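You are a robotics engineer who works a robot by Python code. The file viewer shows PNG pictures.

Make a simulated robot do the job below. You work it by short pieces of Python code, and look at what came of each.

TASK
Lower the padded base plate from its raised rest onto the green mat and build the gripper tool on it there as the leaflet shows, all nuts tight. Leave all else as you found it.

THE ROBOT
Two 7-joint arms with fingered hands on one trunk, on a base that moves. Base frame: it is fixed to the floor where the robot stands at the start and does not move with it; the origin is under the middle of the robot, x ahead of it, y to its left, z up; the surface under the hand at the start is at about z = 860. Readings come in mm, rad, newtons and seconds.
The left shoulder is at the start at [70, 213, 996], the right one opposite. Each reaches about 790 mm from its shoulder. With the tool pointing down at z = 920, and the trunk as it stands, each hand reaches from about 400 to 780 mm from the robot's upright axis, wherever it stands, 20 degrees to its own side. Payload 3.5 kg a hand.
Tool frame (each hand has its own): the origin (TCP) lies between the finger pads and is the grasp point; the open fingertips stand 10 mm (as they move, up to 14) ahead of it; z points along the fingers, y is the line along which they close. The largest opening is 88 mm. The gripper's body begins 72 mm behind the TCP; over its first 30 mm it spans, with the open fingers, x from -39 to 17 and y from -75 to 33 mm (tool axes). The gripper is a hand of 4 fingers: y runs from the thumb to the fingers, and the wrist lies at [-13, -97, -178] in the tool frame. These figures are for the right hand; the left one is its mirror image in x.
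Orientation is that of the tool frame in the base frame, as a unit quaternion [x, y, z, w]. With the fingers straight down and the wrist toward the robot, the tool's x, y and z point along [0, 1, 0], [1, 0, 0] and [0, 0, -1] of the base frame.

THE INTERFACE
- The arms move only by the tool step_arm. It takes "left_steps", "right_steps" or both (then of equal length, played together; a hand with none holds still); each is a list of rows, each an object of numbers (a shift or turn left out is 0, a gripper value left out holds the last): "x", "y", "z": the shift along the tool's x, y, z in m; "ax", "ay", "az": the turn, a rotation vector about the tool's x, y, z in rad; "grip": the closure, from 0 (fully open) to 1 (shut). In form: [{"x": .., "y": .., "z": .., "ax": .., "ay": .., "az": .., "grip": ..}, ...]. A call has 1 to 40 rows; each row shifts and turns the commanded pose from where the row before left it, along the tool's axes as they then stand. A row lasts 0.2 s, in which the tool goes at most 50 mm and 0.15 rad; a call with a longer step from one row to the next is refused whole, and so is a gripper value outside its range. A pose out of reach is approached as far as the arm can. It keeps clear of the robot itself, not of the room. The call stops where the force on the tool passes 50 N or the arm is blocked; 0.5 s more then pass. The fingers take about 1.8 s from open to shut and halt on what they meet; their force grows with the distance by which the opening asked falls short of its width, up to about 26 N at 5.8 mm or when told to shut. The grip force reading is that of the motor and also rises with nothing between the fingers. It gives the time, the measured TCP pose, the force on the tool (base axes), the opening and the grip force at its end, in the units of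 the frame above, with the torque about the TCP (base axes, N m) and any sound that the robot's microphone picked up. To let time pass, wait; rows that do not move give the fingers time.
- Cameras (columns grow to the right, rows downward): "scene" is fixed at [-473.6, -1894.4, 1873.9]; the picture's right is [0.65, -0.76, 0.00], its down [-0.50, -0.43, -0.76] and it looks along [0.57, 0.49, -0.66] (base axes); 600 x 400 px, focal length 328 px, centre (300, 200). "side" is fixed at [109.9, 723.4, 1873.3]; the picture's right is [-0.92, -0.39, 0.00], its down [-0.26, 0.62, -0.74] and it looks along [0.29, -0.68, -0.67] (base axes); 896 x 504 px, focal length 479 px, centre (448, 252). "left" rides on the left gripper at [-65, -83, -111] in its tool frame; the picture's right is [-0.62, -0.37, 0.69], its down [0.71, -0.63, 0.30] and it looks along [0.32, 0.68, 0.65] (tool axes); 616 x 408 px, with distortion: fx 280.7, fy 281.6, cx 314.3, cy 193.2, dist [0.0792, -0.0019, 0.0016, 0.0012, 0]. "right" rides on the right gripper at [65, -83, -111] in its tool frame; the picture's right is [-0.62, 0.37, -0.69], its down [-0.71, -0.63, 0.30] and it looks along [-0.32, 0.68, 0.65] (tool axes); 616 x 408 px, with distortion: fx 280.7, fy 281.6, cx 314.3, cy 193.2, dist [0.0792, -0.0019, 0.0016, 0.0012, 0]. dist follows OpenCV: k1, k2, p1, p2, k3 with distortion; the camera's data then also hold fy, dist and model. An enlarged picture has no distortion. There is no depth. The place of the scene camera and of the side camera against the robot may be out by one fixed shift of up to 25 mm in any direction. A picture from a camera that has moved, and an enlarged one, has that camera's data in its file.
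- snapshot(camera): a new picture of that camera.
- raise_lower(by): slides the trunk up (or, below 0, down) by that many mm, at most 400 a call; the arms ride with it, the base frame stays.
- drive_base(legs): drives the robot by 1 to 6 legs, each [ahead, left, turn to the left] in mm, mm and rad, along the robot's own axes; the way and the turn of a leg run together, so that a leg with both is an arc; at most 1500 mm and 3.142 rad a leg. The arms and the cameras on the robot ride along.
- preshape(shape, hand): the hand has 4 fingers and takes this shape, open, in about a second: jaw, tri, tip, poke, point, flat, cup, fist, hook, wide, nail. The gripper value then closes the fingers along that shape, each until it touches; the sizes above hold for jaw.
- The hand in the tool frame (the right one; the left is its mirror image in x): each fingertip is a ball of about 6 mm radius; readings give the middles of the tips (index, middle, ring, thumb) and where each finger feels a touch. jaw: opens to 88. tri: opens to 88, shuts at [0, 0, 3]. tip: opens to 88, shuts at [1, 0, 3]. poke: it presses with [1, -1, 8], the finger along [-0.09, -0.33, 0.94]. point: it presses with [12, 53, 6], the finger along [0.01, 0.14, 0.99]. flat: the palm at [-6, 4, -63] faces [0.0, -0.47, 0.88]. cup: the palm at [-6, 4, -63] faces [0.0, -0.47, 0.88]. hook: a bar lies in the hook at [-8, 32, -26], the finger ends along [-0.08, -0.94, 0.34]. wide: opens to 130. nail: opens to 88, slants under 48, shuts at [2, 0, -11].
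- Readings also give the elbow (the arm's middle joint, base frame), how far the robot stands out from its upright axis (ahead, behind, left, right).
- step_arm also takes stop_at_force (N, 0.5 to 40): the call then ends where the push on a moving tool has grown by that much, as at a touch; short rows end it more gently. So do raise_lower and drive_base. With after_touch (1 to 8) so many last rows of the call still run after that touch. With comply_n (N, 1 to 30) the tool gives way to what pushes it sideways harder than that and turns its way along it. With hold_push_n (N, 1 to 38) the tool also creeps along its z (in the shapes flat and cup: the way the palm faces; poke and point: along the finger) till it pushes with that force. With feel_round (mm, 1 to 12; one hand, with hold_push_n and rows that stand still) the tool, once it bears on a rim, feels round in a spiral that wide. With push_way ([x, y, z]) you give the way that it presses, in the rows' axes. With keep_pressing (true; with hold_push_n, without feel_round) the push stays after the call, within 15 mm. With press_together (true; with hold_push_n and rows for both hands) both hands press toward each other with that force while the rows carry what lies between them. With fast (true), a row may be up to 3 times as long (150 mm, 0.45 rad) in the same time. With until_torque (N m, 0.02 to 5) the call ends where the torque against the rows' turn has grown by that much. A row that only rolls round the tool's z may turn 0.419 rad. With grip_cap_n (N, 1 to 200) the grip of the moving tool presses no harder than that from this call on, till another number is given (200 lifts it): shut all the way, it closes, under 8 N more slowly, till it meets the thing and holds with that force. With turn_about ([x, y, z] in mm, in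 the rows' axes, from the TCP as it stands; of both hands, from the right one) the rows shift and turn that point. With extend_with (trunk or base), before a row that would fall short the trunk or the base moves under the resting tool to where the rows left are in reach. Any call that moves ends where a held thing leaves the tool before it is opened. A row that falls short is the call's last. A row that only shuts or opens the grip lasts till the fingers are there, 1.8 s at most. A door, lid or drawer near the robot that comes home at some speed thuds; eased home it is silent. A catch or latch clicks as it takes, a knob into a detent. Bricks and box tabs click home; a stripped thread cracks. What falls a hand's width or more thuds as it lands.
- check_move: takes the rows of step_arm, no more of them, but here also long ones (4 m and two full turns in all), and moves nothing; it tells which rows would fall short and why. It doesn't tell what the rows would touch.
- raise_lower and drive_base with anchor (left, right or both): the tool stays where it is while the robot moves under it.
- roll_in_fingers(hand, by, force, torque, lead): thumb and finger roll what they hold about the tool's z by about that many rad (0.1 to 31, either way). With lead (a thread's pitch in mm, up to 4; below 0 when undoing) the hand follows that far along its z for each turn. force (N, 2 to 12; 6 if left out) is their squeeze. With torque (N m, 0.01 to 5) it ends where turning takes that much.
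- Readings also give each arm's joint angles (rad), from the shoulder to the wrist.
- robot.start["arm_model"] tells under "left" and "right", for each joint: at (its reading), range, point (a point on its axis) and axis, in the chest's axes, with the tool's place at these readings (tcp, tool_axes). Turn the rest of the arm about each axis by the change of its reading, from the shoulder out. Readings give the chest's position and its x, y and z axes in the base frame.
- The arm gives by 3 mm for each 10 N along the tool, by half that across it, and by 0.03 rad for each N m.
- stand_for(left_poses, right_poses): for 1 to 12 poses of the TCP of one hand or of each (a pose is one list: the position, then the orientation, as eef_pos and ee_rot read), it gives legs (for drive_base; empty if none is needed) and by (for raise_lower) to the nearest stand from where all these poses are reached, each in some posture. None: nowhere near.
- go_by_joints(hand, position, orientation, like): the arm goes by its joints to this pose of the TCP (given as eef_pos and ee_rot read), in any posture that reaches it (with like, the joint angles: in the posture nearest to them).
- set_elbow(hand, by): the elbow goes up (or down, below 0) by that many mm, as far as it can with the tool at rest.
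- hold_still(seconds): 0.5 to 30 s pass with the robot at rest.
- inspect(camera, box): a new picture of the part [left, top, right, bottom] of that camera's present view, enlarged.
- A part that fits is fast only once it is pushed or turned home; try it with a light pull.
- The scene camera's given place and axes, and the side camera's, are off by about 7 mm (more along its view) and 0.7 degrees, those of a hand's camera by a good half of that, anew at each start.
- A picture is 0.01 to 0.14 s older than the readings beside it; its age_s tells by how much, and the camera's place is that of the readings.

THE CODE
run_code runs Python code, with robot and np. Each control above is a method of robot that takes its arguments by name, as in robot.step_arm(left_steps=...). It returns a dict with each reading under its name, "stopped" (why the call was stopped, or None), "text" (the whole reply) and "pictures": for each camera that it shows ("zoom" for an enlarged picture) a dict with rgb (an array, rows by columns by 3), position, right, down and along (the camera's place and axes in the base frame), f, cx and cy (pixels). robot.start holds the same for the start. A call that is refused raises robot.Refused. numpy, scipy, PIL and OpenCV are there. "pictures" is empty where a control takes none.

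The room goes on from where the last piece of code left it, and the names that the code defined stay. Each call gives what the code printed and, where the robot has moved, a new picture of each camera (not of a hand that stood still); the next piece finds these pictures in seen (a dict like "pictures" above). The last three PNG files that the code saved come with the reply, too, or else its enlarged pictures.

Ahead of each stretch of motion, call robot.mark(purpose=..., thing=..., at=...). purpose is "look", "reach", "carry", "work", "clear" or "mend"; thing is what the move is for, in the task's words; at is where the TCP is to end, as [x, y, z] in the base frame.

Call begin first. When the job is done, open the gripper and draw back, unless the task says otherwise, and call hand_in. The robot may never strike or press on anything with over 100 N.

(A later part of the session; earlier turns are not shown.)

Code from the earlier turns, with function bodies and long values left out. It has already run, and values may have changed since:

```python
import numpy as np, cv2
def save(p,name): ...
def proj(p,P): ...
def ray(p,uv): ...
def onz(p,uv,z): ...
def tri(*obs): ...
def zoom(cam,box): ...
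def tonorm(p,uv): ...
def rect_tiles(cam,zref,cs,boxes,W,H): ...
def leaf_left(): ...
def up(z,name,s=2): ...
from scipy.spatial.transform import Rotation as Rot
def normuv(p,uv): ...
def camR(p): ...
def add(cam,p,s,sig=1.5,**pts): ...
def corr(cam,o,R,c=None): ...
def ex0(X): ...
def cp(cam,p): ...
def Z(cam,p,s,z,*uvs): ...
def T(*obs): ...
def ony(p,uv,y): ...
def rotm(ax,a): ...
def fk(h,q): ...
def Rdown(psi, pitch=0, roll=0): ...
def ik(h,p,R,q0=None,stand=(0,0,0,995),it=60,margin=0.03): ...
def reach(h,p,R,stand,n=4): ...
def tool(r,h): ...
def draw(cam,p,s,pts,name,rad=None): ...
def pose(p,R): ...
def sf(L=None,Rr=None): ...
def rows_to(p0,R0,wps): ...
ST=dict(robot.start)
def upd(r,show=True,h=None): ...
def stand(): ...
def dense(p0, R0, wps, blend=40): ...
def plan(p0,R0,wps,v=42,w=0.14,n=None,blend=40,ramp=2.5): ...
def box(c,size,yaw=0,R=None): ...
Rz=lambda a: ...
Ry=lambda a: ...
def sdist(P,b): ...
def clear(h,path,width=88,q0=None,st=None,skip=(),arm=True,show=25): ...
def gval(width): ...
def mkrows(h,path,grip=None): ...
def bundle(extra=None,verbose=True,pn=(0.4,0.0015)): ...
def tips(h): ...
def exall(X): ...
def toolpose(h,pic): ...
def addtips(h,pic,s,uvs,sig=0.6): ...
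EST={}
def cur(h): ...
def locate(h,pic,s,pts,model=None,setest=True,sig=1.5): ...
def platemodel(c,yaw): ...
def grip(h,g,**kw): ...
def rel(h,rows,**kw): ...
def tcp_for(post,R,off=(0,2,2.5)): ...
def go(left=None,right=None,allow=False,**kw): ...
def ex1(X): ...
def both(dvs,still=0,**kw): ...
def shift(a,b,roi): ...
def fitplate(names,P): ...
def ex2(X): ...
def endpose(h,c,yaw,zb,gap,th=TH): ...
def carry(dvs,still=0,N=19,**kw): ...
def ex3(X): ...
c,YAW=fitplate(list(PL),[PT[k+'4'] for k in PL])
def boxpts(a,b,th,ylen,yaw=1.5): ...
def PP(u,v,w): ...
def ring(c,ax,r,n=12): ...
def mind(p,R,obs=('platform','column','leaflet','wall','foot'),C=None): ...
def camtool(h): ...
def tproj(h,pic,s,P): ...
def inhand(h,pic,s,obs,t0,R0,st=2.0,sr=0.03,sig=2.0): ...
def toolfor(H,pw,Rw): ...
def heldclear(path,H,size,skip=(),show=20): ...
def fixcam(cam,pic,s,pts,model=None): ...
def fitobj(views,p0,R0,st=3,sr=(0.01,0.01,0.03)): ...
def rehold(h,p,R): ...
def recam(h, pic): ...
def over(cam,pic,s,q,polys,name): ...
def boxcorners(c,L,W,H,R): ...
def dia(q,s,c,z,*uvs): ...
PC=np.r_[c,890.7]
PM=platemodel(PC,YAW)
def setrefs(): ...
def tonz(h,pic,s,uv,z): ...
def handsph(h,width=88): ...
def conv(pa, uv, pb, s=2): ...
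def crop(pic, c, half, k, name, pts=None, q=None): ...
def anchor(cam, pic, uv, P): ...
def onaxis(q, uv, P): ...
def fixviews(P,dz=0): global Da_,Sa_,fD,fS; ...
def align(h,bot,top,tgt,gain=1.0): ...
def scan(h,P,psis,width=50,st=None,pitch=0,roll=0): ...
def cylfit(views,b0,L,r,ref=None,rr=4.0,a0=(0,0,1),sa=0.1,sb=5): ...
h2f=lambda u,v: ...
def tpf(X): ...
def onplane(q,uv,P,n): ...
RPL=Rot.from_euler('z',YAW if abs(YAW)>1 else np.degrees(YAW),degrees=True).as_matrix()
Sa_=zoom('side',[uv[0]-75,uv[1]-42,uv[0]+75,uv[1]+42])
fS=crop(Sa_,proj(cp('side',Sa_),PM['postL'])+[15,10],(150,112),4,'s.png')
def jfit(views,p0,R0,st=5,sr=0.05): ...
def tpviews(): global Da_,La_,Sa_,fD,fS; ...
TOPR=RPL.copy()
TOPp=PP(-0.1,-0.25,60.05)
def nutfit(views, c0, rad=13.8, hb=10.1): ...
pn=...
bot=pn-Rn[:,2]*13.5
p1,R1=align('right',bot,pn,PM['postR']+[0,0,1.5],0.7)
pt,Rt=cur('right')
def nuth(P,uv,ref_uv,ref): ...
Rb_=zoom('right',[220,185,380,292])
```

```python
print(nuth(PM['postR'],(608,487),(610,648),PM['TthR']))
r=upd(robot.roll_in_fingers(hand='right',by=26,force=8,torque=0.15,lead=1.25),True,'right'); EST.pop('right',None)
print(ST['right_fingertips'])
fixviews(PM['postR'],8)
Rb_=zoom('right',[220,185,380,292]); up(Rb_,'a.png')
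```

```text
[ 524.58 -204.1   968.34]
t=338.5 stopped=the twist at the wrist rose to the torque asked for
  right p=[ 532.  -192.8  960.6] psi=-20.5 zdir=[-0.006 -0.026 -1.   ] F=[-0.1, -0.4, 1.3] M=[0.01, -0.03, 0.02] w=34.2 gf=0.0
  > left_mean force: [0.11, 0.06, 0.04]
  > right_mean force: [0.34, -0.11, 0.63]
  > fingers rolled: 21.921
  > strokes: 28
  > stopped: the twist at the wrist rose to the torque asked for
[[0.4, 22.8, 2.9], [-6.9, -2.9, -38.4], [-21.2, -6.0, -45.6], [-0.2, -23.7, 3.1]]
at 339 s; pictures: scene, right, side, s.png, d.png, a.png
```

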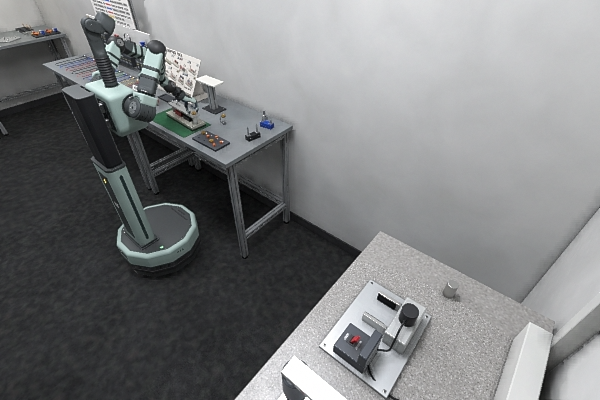

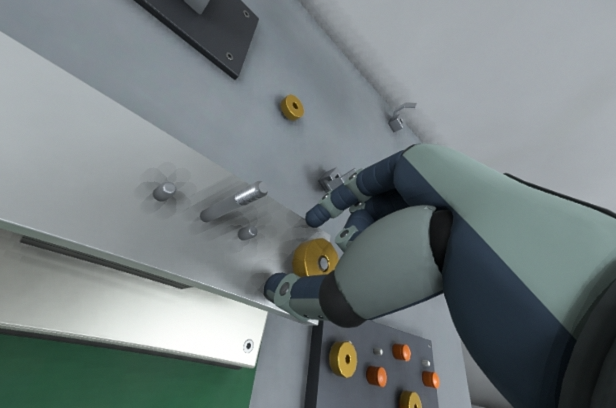

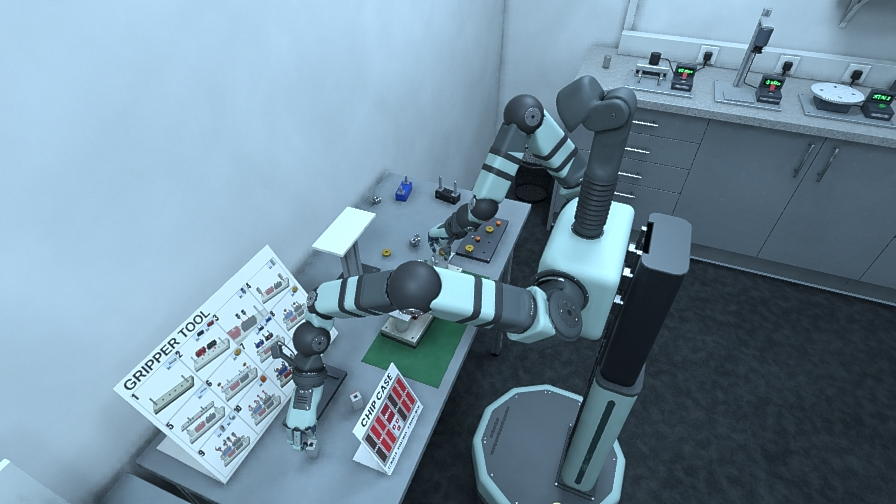

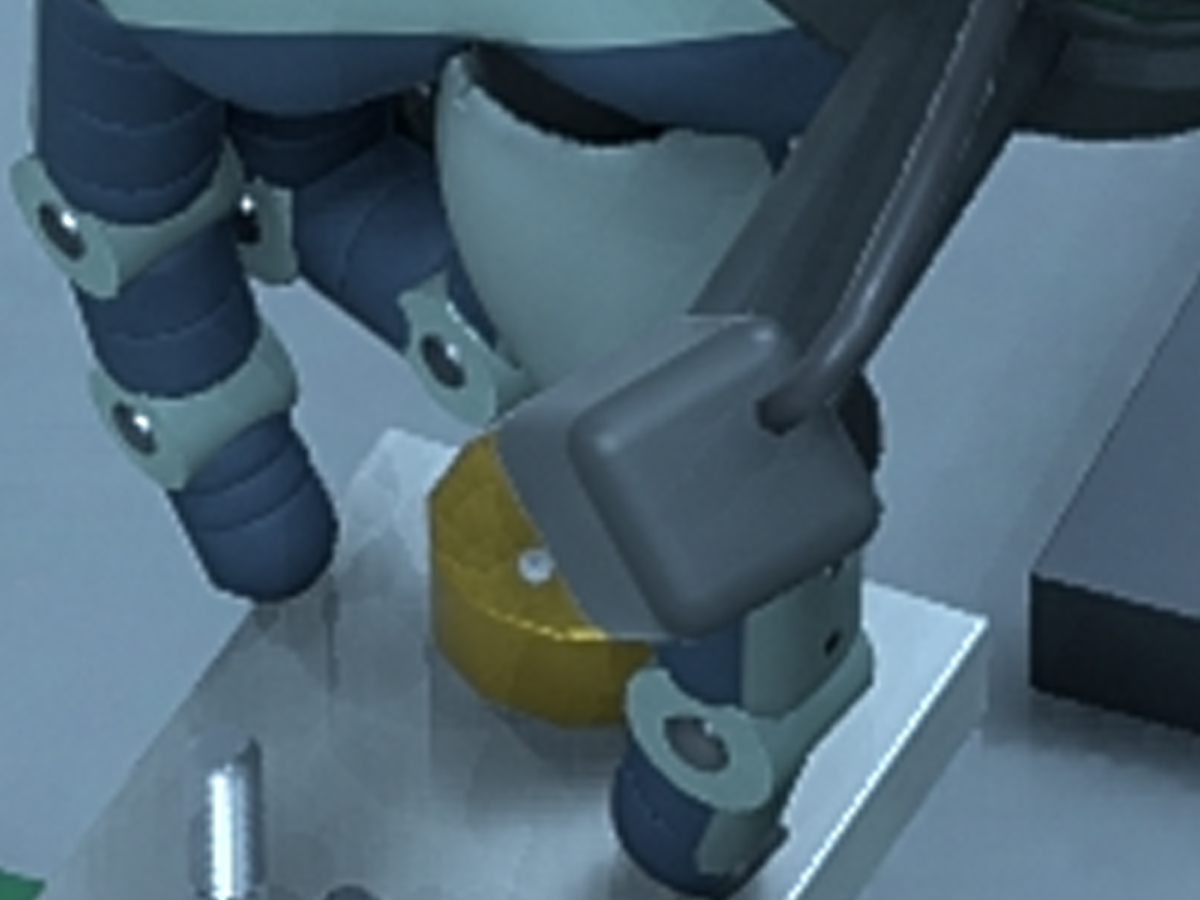

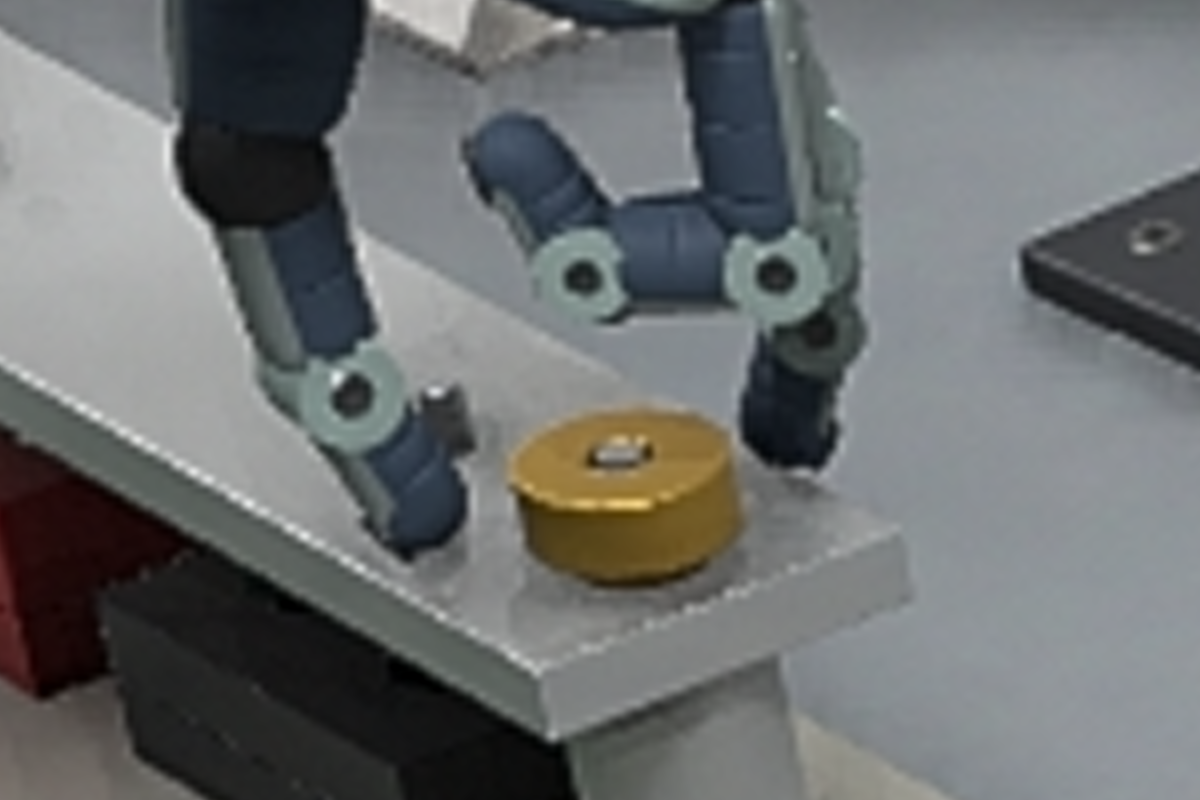

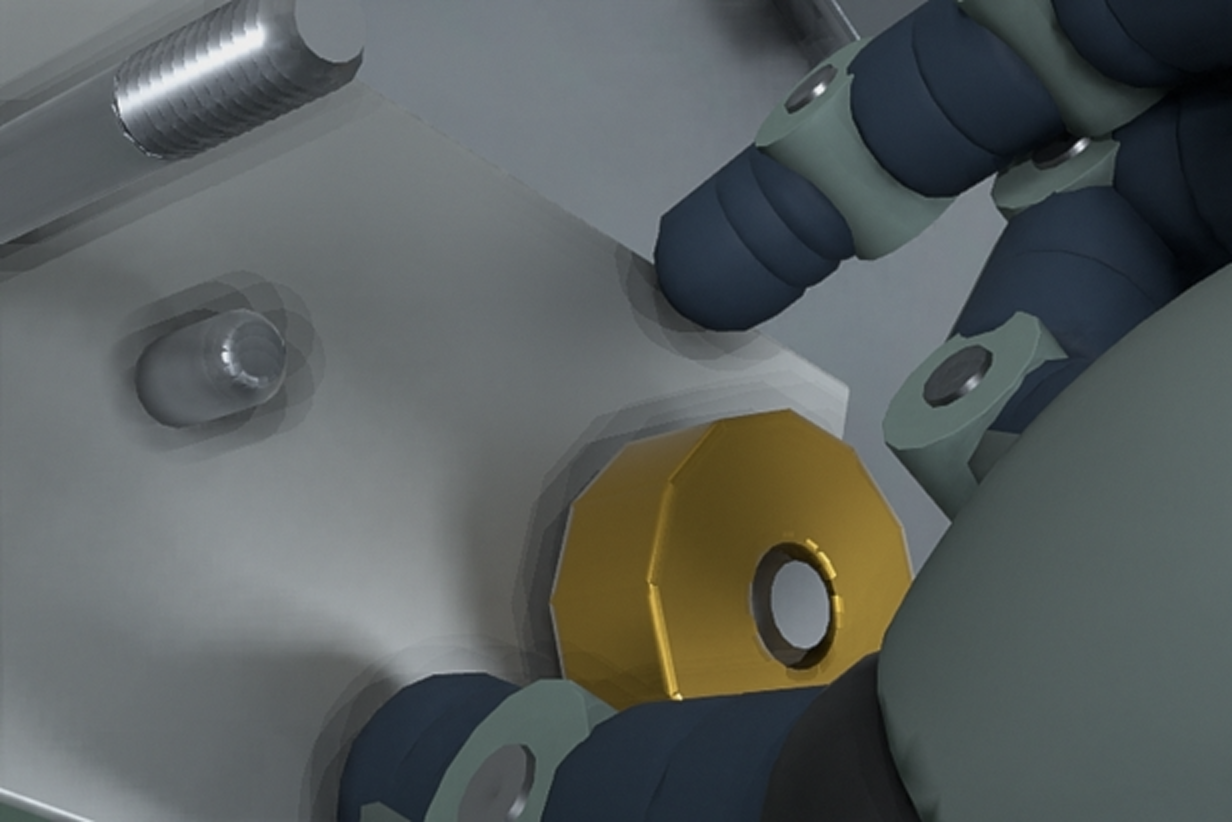

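```python
def plateviews():
    global Sp_,Dp_,fSp,fDp
    P=PP(-10,125,15); uv=proj(cp('side',seen['side']),P); Sp_=zoom('side',[uv[0]-75,uv[1]-42,uv[0]+75,uv[1]+42]); fSp=crop(Sp_,proj(cp('side',Sp_),P),(200,150),3,'s.png',pts=[PM[k] for k in('p_BL','p_FL','rNLb','rNLt','TNL','TFL')],q=cp('side',Sp_))
    P=PP(0,-20,35); uv=proj(cp('scene',seen['scene']),P); Dp_=zoom('scene',[uv[0]-50,uv[1]-33,uv[0]+50,uv[1]+33]); fDp=crop(Dp_,proj(cp('scene',Dp_),P),(150,112),4,'d.png',pts=[PM[k] for k in('p_FR','p_BR','p_FL','bNRb','bNRt','rNRb','TNR','TFR','TNL')],q=cp('scene',Dp_))
plateviews()
Rc_=zoom('right',[120,130,400,370]); up(Rc_,'a.png')
qq=recam('right',Rc_)
for nme in ['p_FR','TdC','TdD','TtsR','postR']: print(nme,(proj(qq,PM[nme])*2).round(0))
```

```text
p_FR [561. 749.]
TdC [275. 205.]
TdD [572. 358.]
TtsR [595. 209.]
postR [822. 470.]
at 339 s; pictures: s.png, d.png, a.png
```

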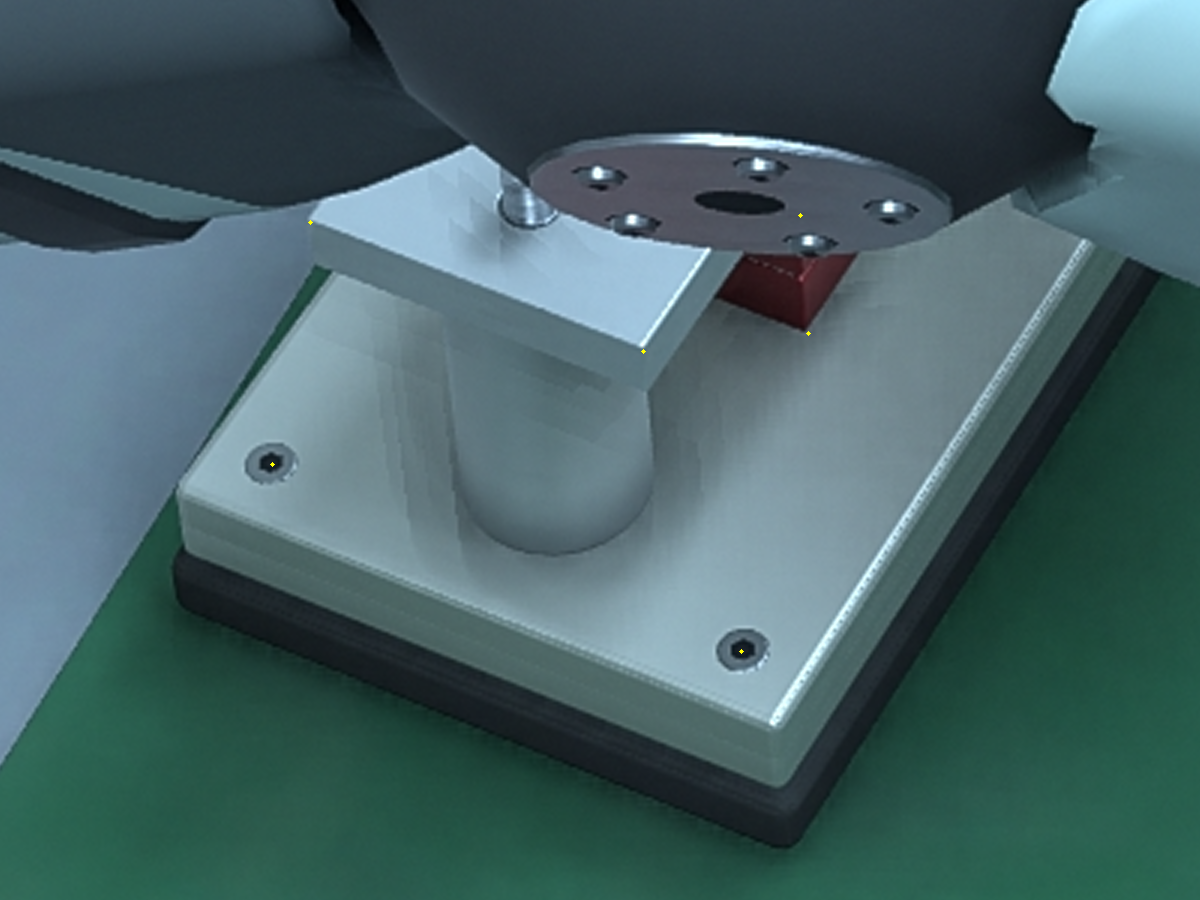

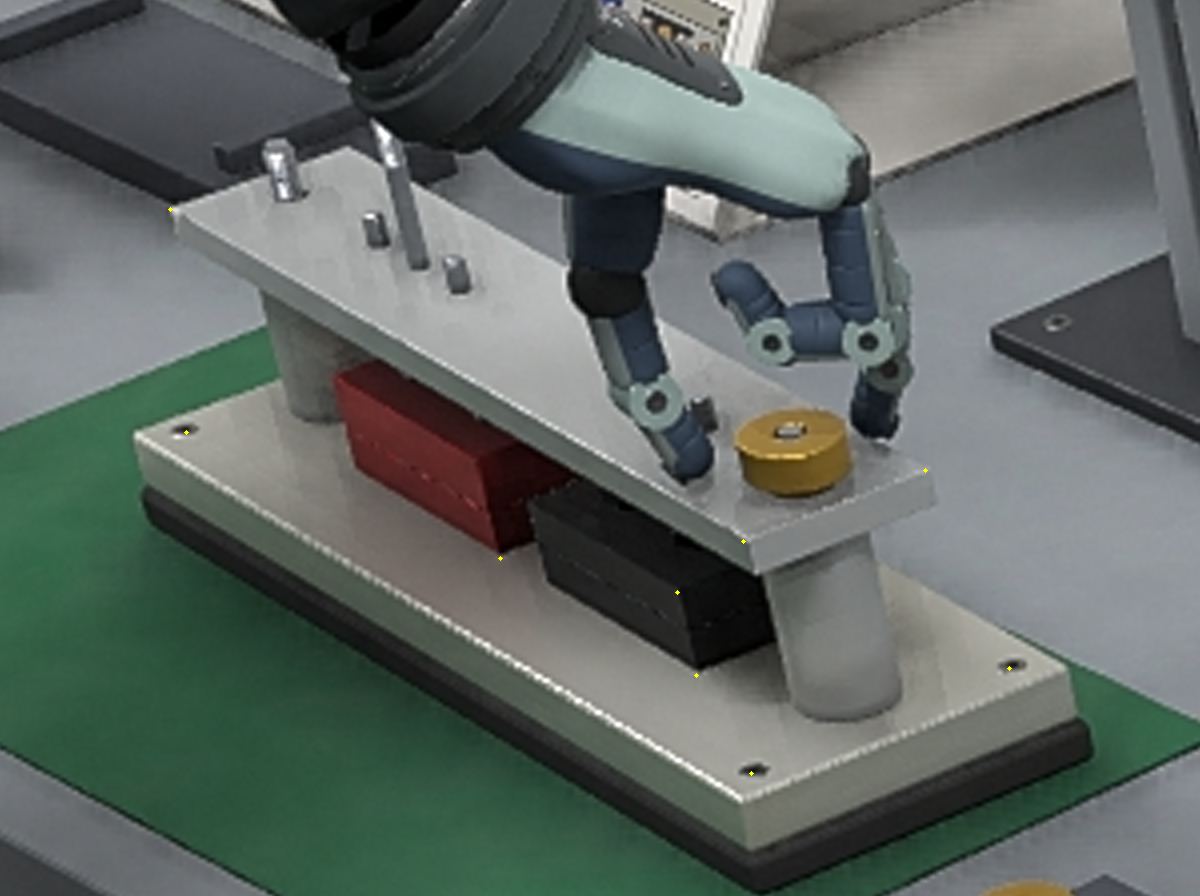

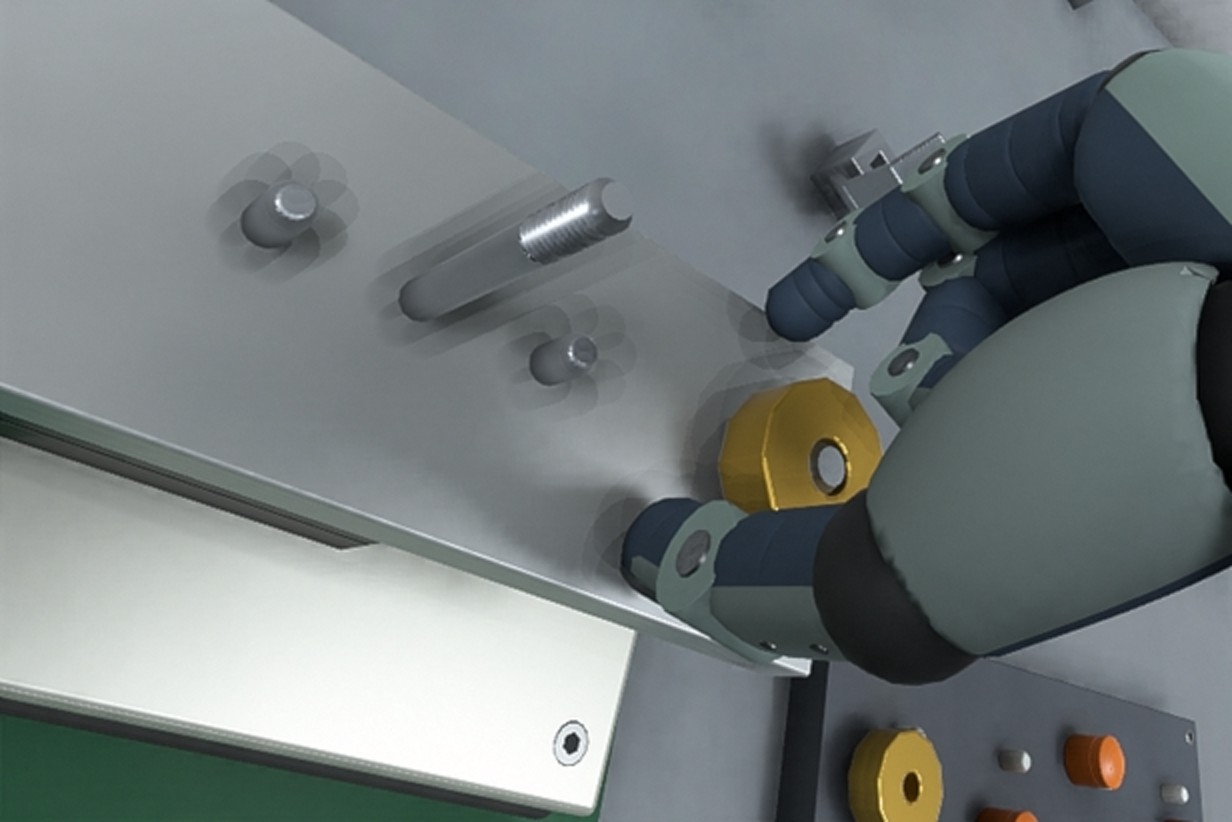

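```python
FIXED=('f_','ts1','ts2','n3','n4','ft1','ft2')
def moveplate(dyaw,about,sh=(0,0,0)):
    global PC,YAW,RPL,TOPp,TOPR
    Rr=Rot.from_euler('z',dyaw,degrees=True).as_matrix(); about=np.array(about,float)
    f=lambda P: about+Rr@(P-about)+np.array(sh)
    for k in PM:
        if not k.startswith(FIXED): PM[k]=f(PM[k])
    PC=f(PC); YAW+=dyaw; RPL=Rr@RPL; TOPp=f(TOPp); TOPR=Rr@TOPR
moveplate(0.18,PM['postL'].copy())
print(PP(0,-121.6,73.7),PM['postR'])
qq=locate('right',Rc_,2,{'p_FR':(571,743),'TdC':(295,201),'TdD':(582,352),'TtsR':(617,200),'postR':(830,466),'n3':(911,787)},model=PM)
def phase(q,uvs,c,z):
    a=[np.arctan2(*(onz(q,np.array(uv)/2,z)-c)[1::-1]) for uv in uvs]; rr=[np.linalg.norm((onz(q,np.array(uv)/2,z)-c)[:2]) for uv in uvs]
    print((np.degrees(a)%30).round(1),np.round(rr,1)); return np.degrees(np.angle(np.mean(np.exp(12j*np.array(a)))))/12%30
qb=recam('right',Rb_); c=onz(qb,np.array([794,605])/2,964.3); print(c,PM['postR'])
print(phase(qb,[(672,484),(652,584),(675,697),(721,421),(790,408),(855,448),(902,528)],c,964.3))
pt,Rt=cur('right'); print(Rt.T@(PM['postR']-pt))
```

```text
[ 525.58580143 -204.0254707   964.4       ] [ 525.58580143 -204.0254707   964.4       ]
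right shift [ 0.6  0.8 -3.5] [-0.18 -0.1   0.09] res 2.6 tool [ 531.4 -191.3  960.2] reading [532.0, -192.8, 960.6]
[ 525.23816395 -203.63767782  964.3       ] [ 525.58580143 -204.0254707   964.4       ]
[12.2 12.5 13.6 12.7 11.7 11.9 11.9] [13.5 13.5 13.5 13.7 13.9 14.  13.8]
12.352743003500757
[-14.02048411  -1.01802754  -3.78340464]
at 339 s; pictures: none, as the robot has not moved
```

```python
RK=Rdown(27.4); tK=PM['postR']*[1,1,0]+[0,0,962.3]
robot.mark(purpose='work',thing='first big nut',at=[float(x) for x in tK])
pt,Rt=cur('right')
r=go(right=[(tK+(pt-tK)*0.25*[1,1,0],Rdown(-10),3),(tK,RK)],v=6,w=0.13,gr=gval(38),stop_at_force=5)
grip('right',1.0,grip_cap_n=26)
Rb_=zoom('right',[220,185,380,292]); up(Rb_,'a.png')
r=rel('right',[dict(az=0.04)]*5+[{}]*2,until_torque=0.25,stop_at_force=6)
print(ST['right_fingertips'])
Rc_=zoom('right',[220,185,380,292]); up(Rc_,'b.png')
```

```text
t=340.8 stopped=None
  right p=[ 525.8 -205.   962.1] psi=27.2 zdir=[ 0.003  0.005 -1.   ] F=[0.7, 0.7, 0.2] M=[-0.04, -0.04, 0.02] w=37.1 gf=0.0
  > right joints allow a turn about the tool's z of: [1.571, -2.967]
t=342.9 stopped=None
  right p=[ 525.8 -205.3  962. ] psi=27.1 zdir=[ 0.003  0.005 -1.   ] F=[-0.7, -1.3, 0.4] M=[-0.04, 0.0, -0.03] w=17.6 gf=26.4
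  > left_mean force: [0.22, -0.1, 0.12]
  > right_mean force: [-0.32, -0.36, -0.1]
  > right_touch: [[0.1, 13.4, 2.9], -, -, [0.4, -12.8, 2.2]]
  > right joints allow a turn about the tool's z of: [1.396, -2.967]
  tips [[-0.1, 14.9, 2.7], [-7.4, -1.9, -49.2], [-21.7, -4.6, -54.0], [1.6, -16.9, 2.0]]
t=344.5 stopped=None
  right p=[ 525.1 -203.   961.3] psi=15.8 zdir=[-0.004  0.005 -1.   ] F=[-1.0, -0.2, -0.7] M=[0.03, -0.05, 0.12] w=16.7 gf=26.0
  > left_mean force: [0.03, -0.3, -0.07]
  > right_mean force: [-1.28, -0.18, -0.51]
  > right_touch: [[0.2, 13.5, 2.8], -, -, [-2.4, -12.7, 2.2]]
  > right joints allow a turn about the tool's z of: [1.222, -3.142]
[[-0.1, 14.9, 2.7], [-7.4, -1.9, -49.2], [-21.3, -3.8, -55.1], [-2.8, -16.9, 2.3]]
at 345 s; pictures: scene, right, side, a.png, b.png
```

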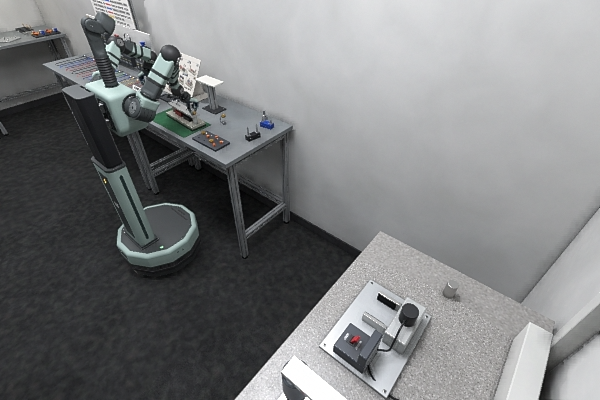

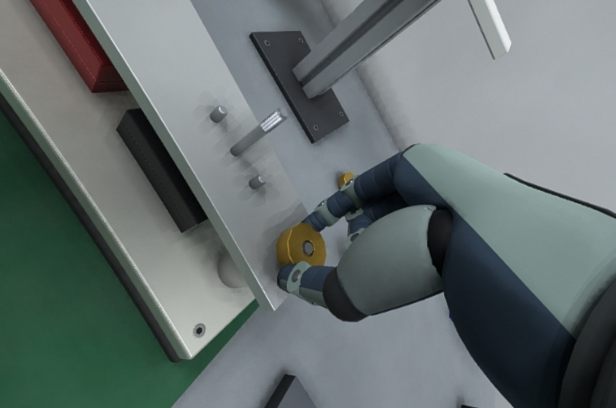

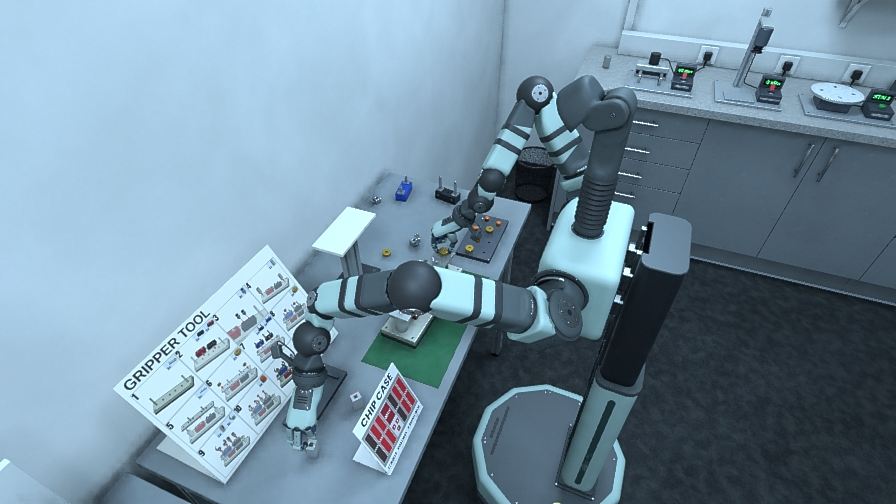

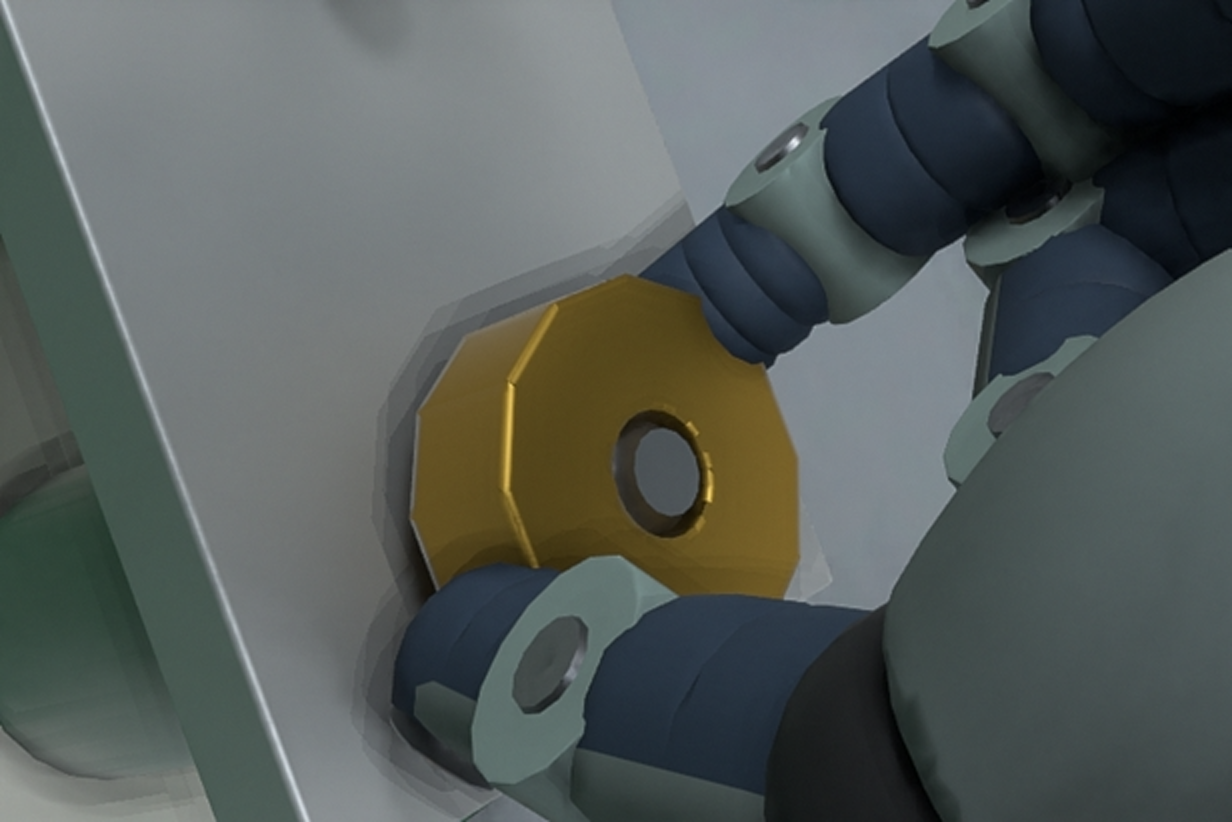

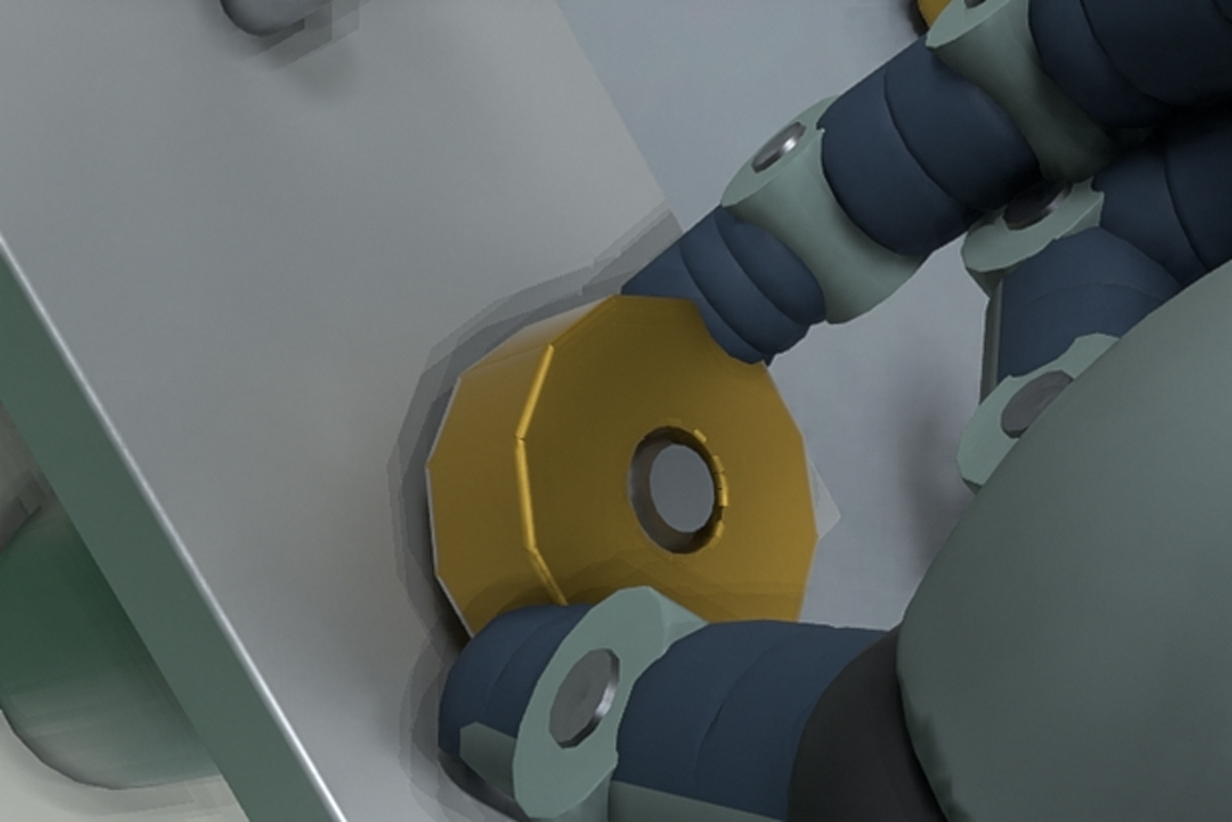

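```python
def nutphase(pic,cuv,uvs,z=964.3):
    q=cp('right',pic); c=onz(q,np.array(cuv)/2,z); return round(phase(q,uvs,c,z),1)
print(nutphase(Rb_,(661,473),[(556,305),(510,384),(506,490),(627,273),(798,456),(799,556)]))
print(nutphase(Rc_,(677,489),[(551,346),(520,439),(531,549),(617,294),(803,437),(818,537)]))
print(upd(robot.hold_still(seconds=0.5),True,'right')['text'][:0])
```

```text
[12.4 12.9 12.2 11.8 12.8 12.4] [13.7 13.7 13.6 13.9 13.8 13.7]
12.4
[12.5 12.5 12.  10.9 12.1 11.6] [13.9 13.9 14.  14.1 13.9 14. ]
11.9
t=345.0 stopped=None
  right p=[ 525.2 -203.   961.3] psi=15.8 zdir=[-0.004  0.005 -1.   ] F=[-0.9, 0.3, 0.2] M=[0.04, 0.01, 0.06] w=16.8 gf=25.8
  > left_mean force: [0.04, -0.25, -0.17]
  > right_mean force: [-0.64, -0.31, 0.1]
  > right_touch: [[-0.5, 14.0, 3.5], -, -, [-2.9, -13.2, 1.8]]
at 345 s; pictures: scene, side
```

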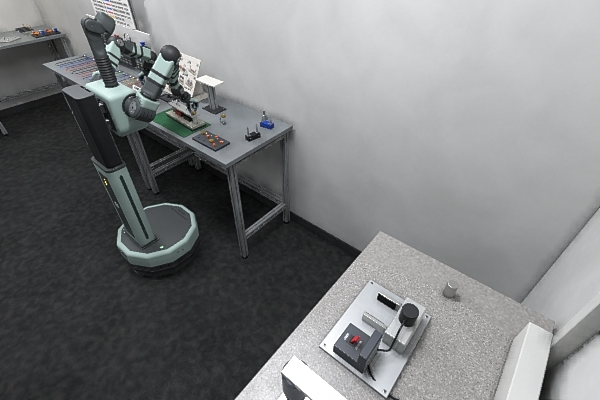

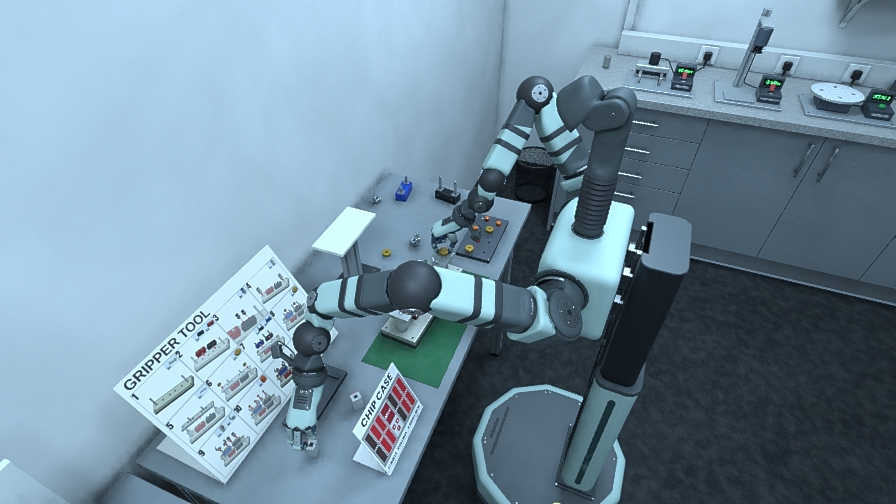

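```python
r=rel('right',[dict(az=0.04)]*8+[{}]*2,until_torque=0.17,stop_at_force=5)
print(ST['right_fingertips'])
Rc_=zoom('right',[220,185,380,292]); up(Rc_,'b.png')
```

```text
t=350.3 stopped=None
  right p=[ 525.4 -204.4  961.3] psi=-2.3 zdir=[-0.001  0.001 -1.   ] F=[1.8, 1.6, 0.2] M=[0.02, -0.01, 0.2] w=16.5 gf=26.3
  > left_mean force: [-0.18, -0.1, 0.28]
  > right_mean force: [1.24, 0.45, -0.09]
  > right_touch: [[0.7, 12.8, 3.2], -, -, [3.3, -13.1, 1.9]]
  > right joints allow a turn about the tool's z of: [1.047, -3.491]
[[-0.1, 14.9, 2.7], [-7.4, -1.9, -49.2], [-21.3, -3.8, -55.1], [1.6, -15.9, 1.7]]
at 350 s; pictures: scene, right, side, b.png
```

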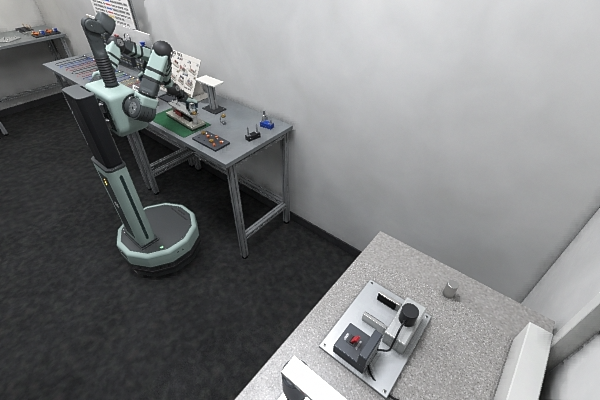

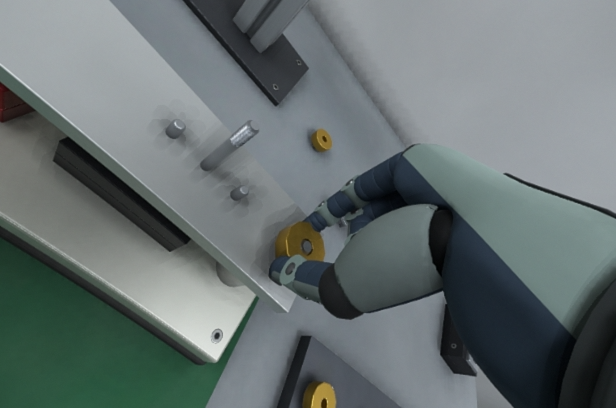

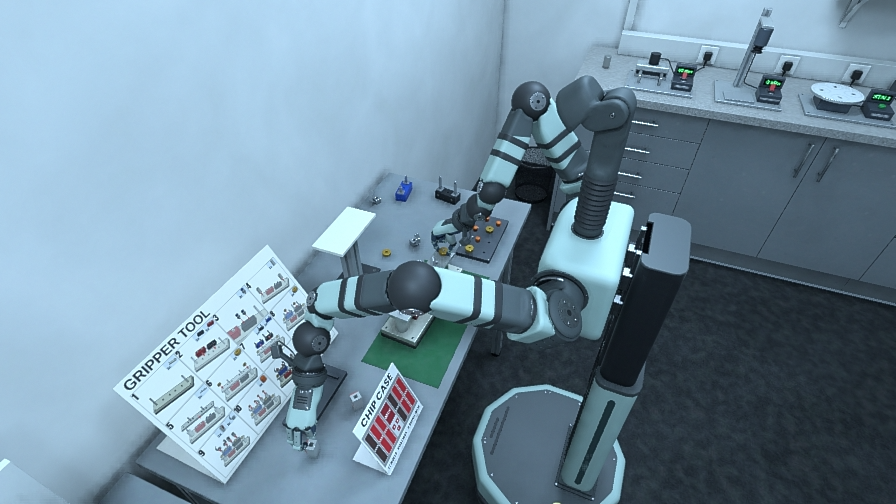

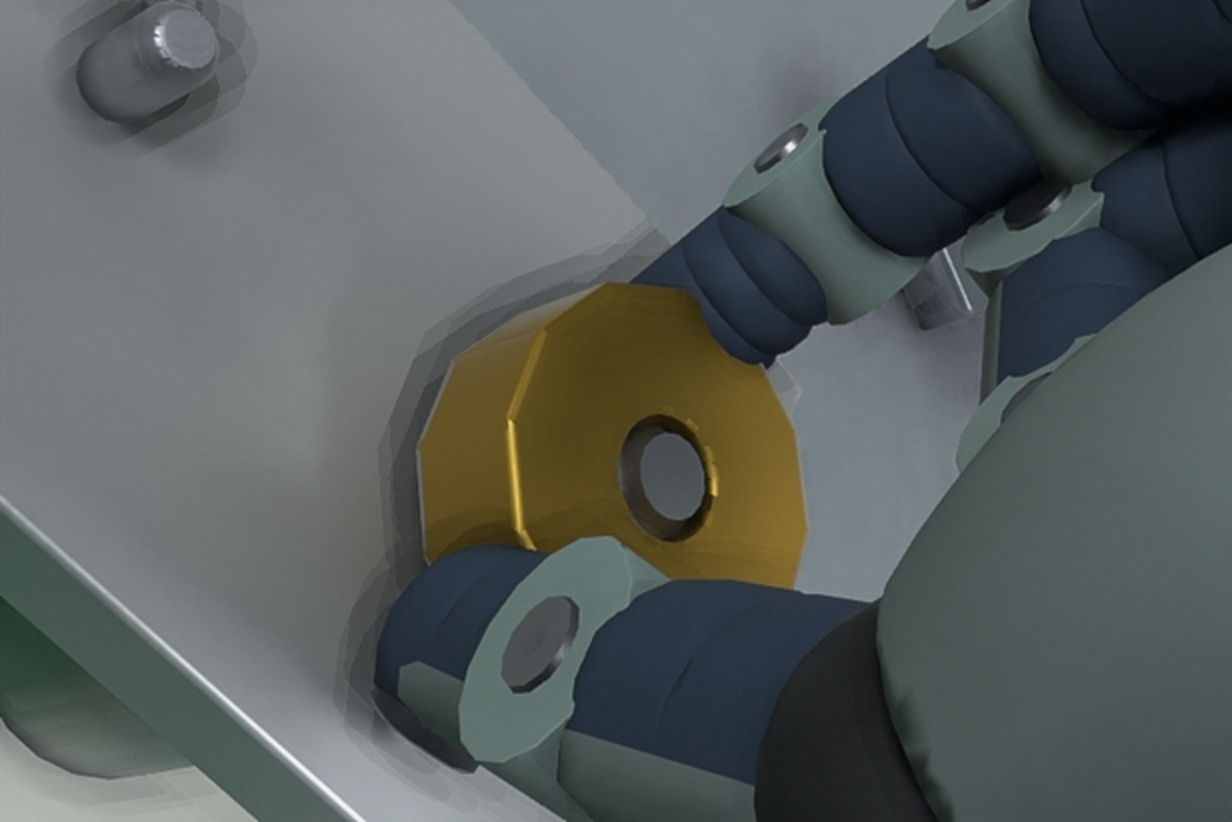

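```python
print(nutphase(Rc_,(667,478),[(545,332),(511,420),(518,531),(608,282),(795,430),(807,529)]))
r=rel('right',[dict(az=0.04)]*6+[{}]*2,until_torque=0.12,stop_at_force=5)
print(ST['right_fingertips'])
Rc_=zoom('right',[220,185,380,292]); up(Rc_,'b.png')
```

```text
[23.1 22.6 22.4 22.8 23.1 22.9] [13.7 13.8 14.  14.  13.9 13.8]
22.8
t=352.7 stopped=None
  right p=[ 525.9 -203.9  961.1] psi=-15.7 zdir=[-0.002  0.003 -1.   ] F=[1.5, 3.5, -0.2] M=[0.01, -0.05, 0.27] w=16.5 gf=25.5
  > left_mean force: [0.09, 0.13, -0.14]
  > right_mean force: [3.7, 4.24, 0.13]
  > right_touch: [[1.0, 13.0, 2.9], -, -, [-0.6, -12.4, 3.0]]
  > right joints allow a turn about the tool's z of: [0.698, -3.665]
[[1.0, 16.1, 3.8], [-7.4, -1.9, -49.2], [-21.3, -3.8, -55.1], [-1.4, -15.7, 2.7]]
at 353 s; pictures: scene, right, side, b.png
```

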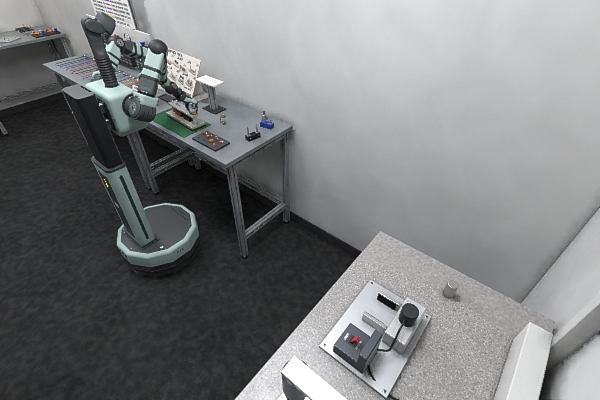

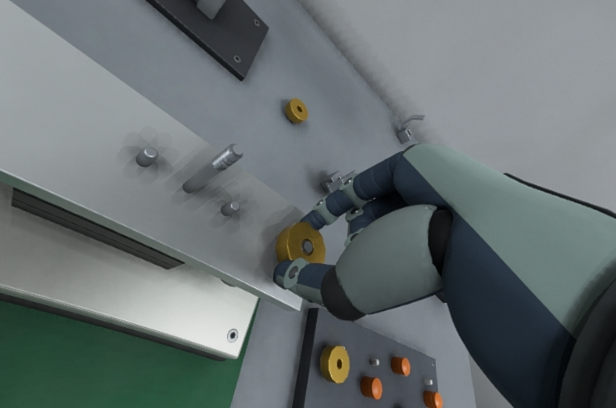

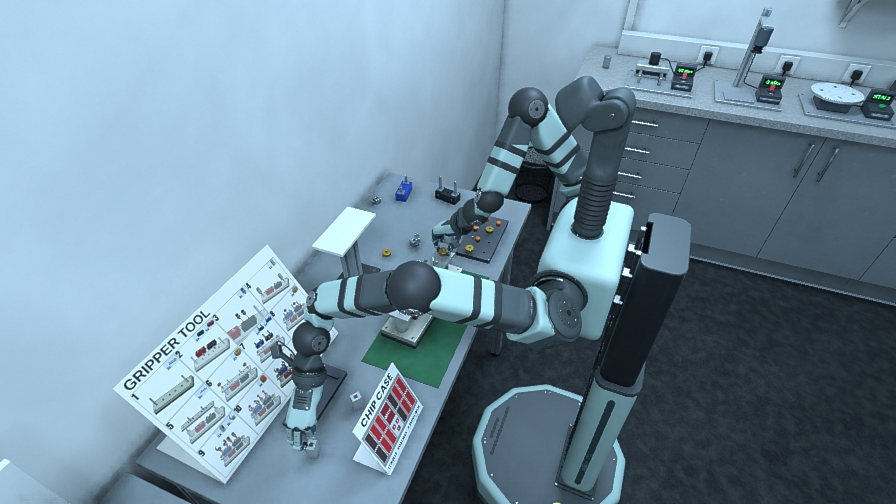

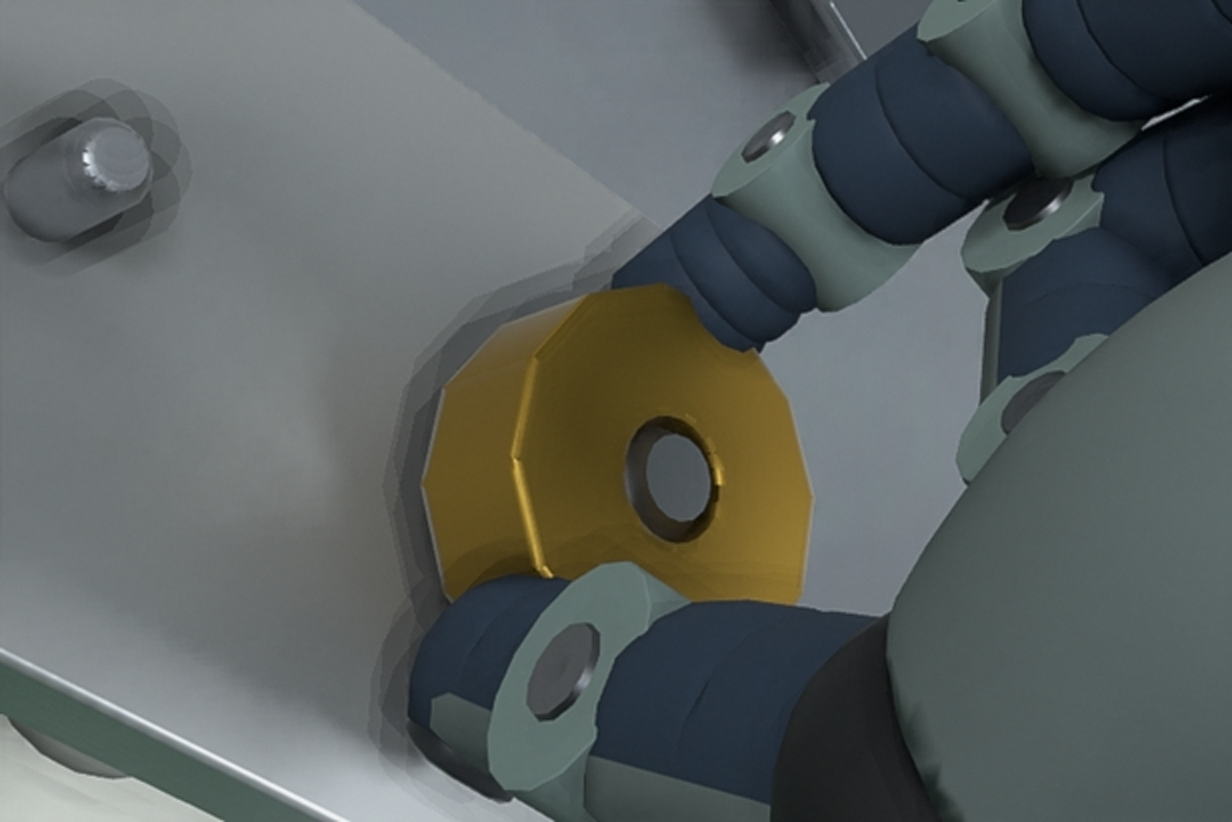

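```python
print(nutphase(Rc_,(674,479),[(536,358),(516,459),(541,568),(591,294),(665,283),(786,398),(813,497)]))
r=upd(robot.hold_still(seconds=0.5),True,'right'); print(ST['right_fingertips'])
Rc_=zoom('right',[220,185,380,292]); up(Rc_,'b.png')
```

```text
[19.5 19.5 19.2 19.5 19.5 20.8 19.4] [13.8 13.8 13.8 13.9 14.  13.6 13.7]
19.7
t=353.2 stopped=None
  right p=[ 525.9 -203.9  961.1] psi=-15.7 zdir=[-0.003  0.    -1.   ] F=[3.1, 2.9, -1.2] M=[0.04, -0.09, 0.23] w=16.5 gf=25.9
  > left_mean force: [0.0, -0.21, -0.07]
  > right_mean force: [2.26, 3.09, 0.23]
  > right_touch: [[0.7, 12.3, 2.9], -, -, [-0.1, -12.5, 1.9]]
[[1.0, 16.1, 3.8], [-7.4, -1.9, -49.2], [-21.3, -3.8, -55.1], [-1.4, -15.7, 2.7]]
at 353 s; pictures: scene, side, b.png
```

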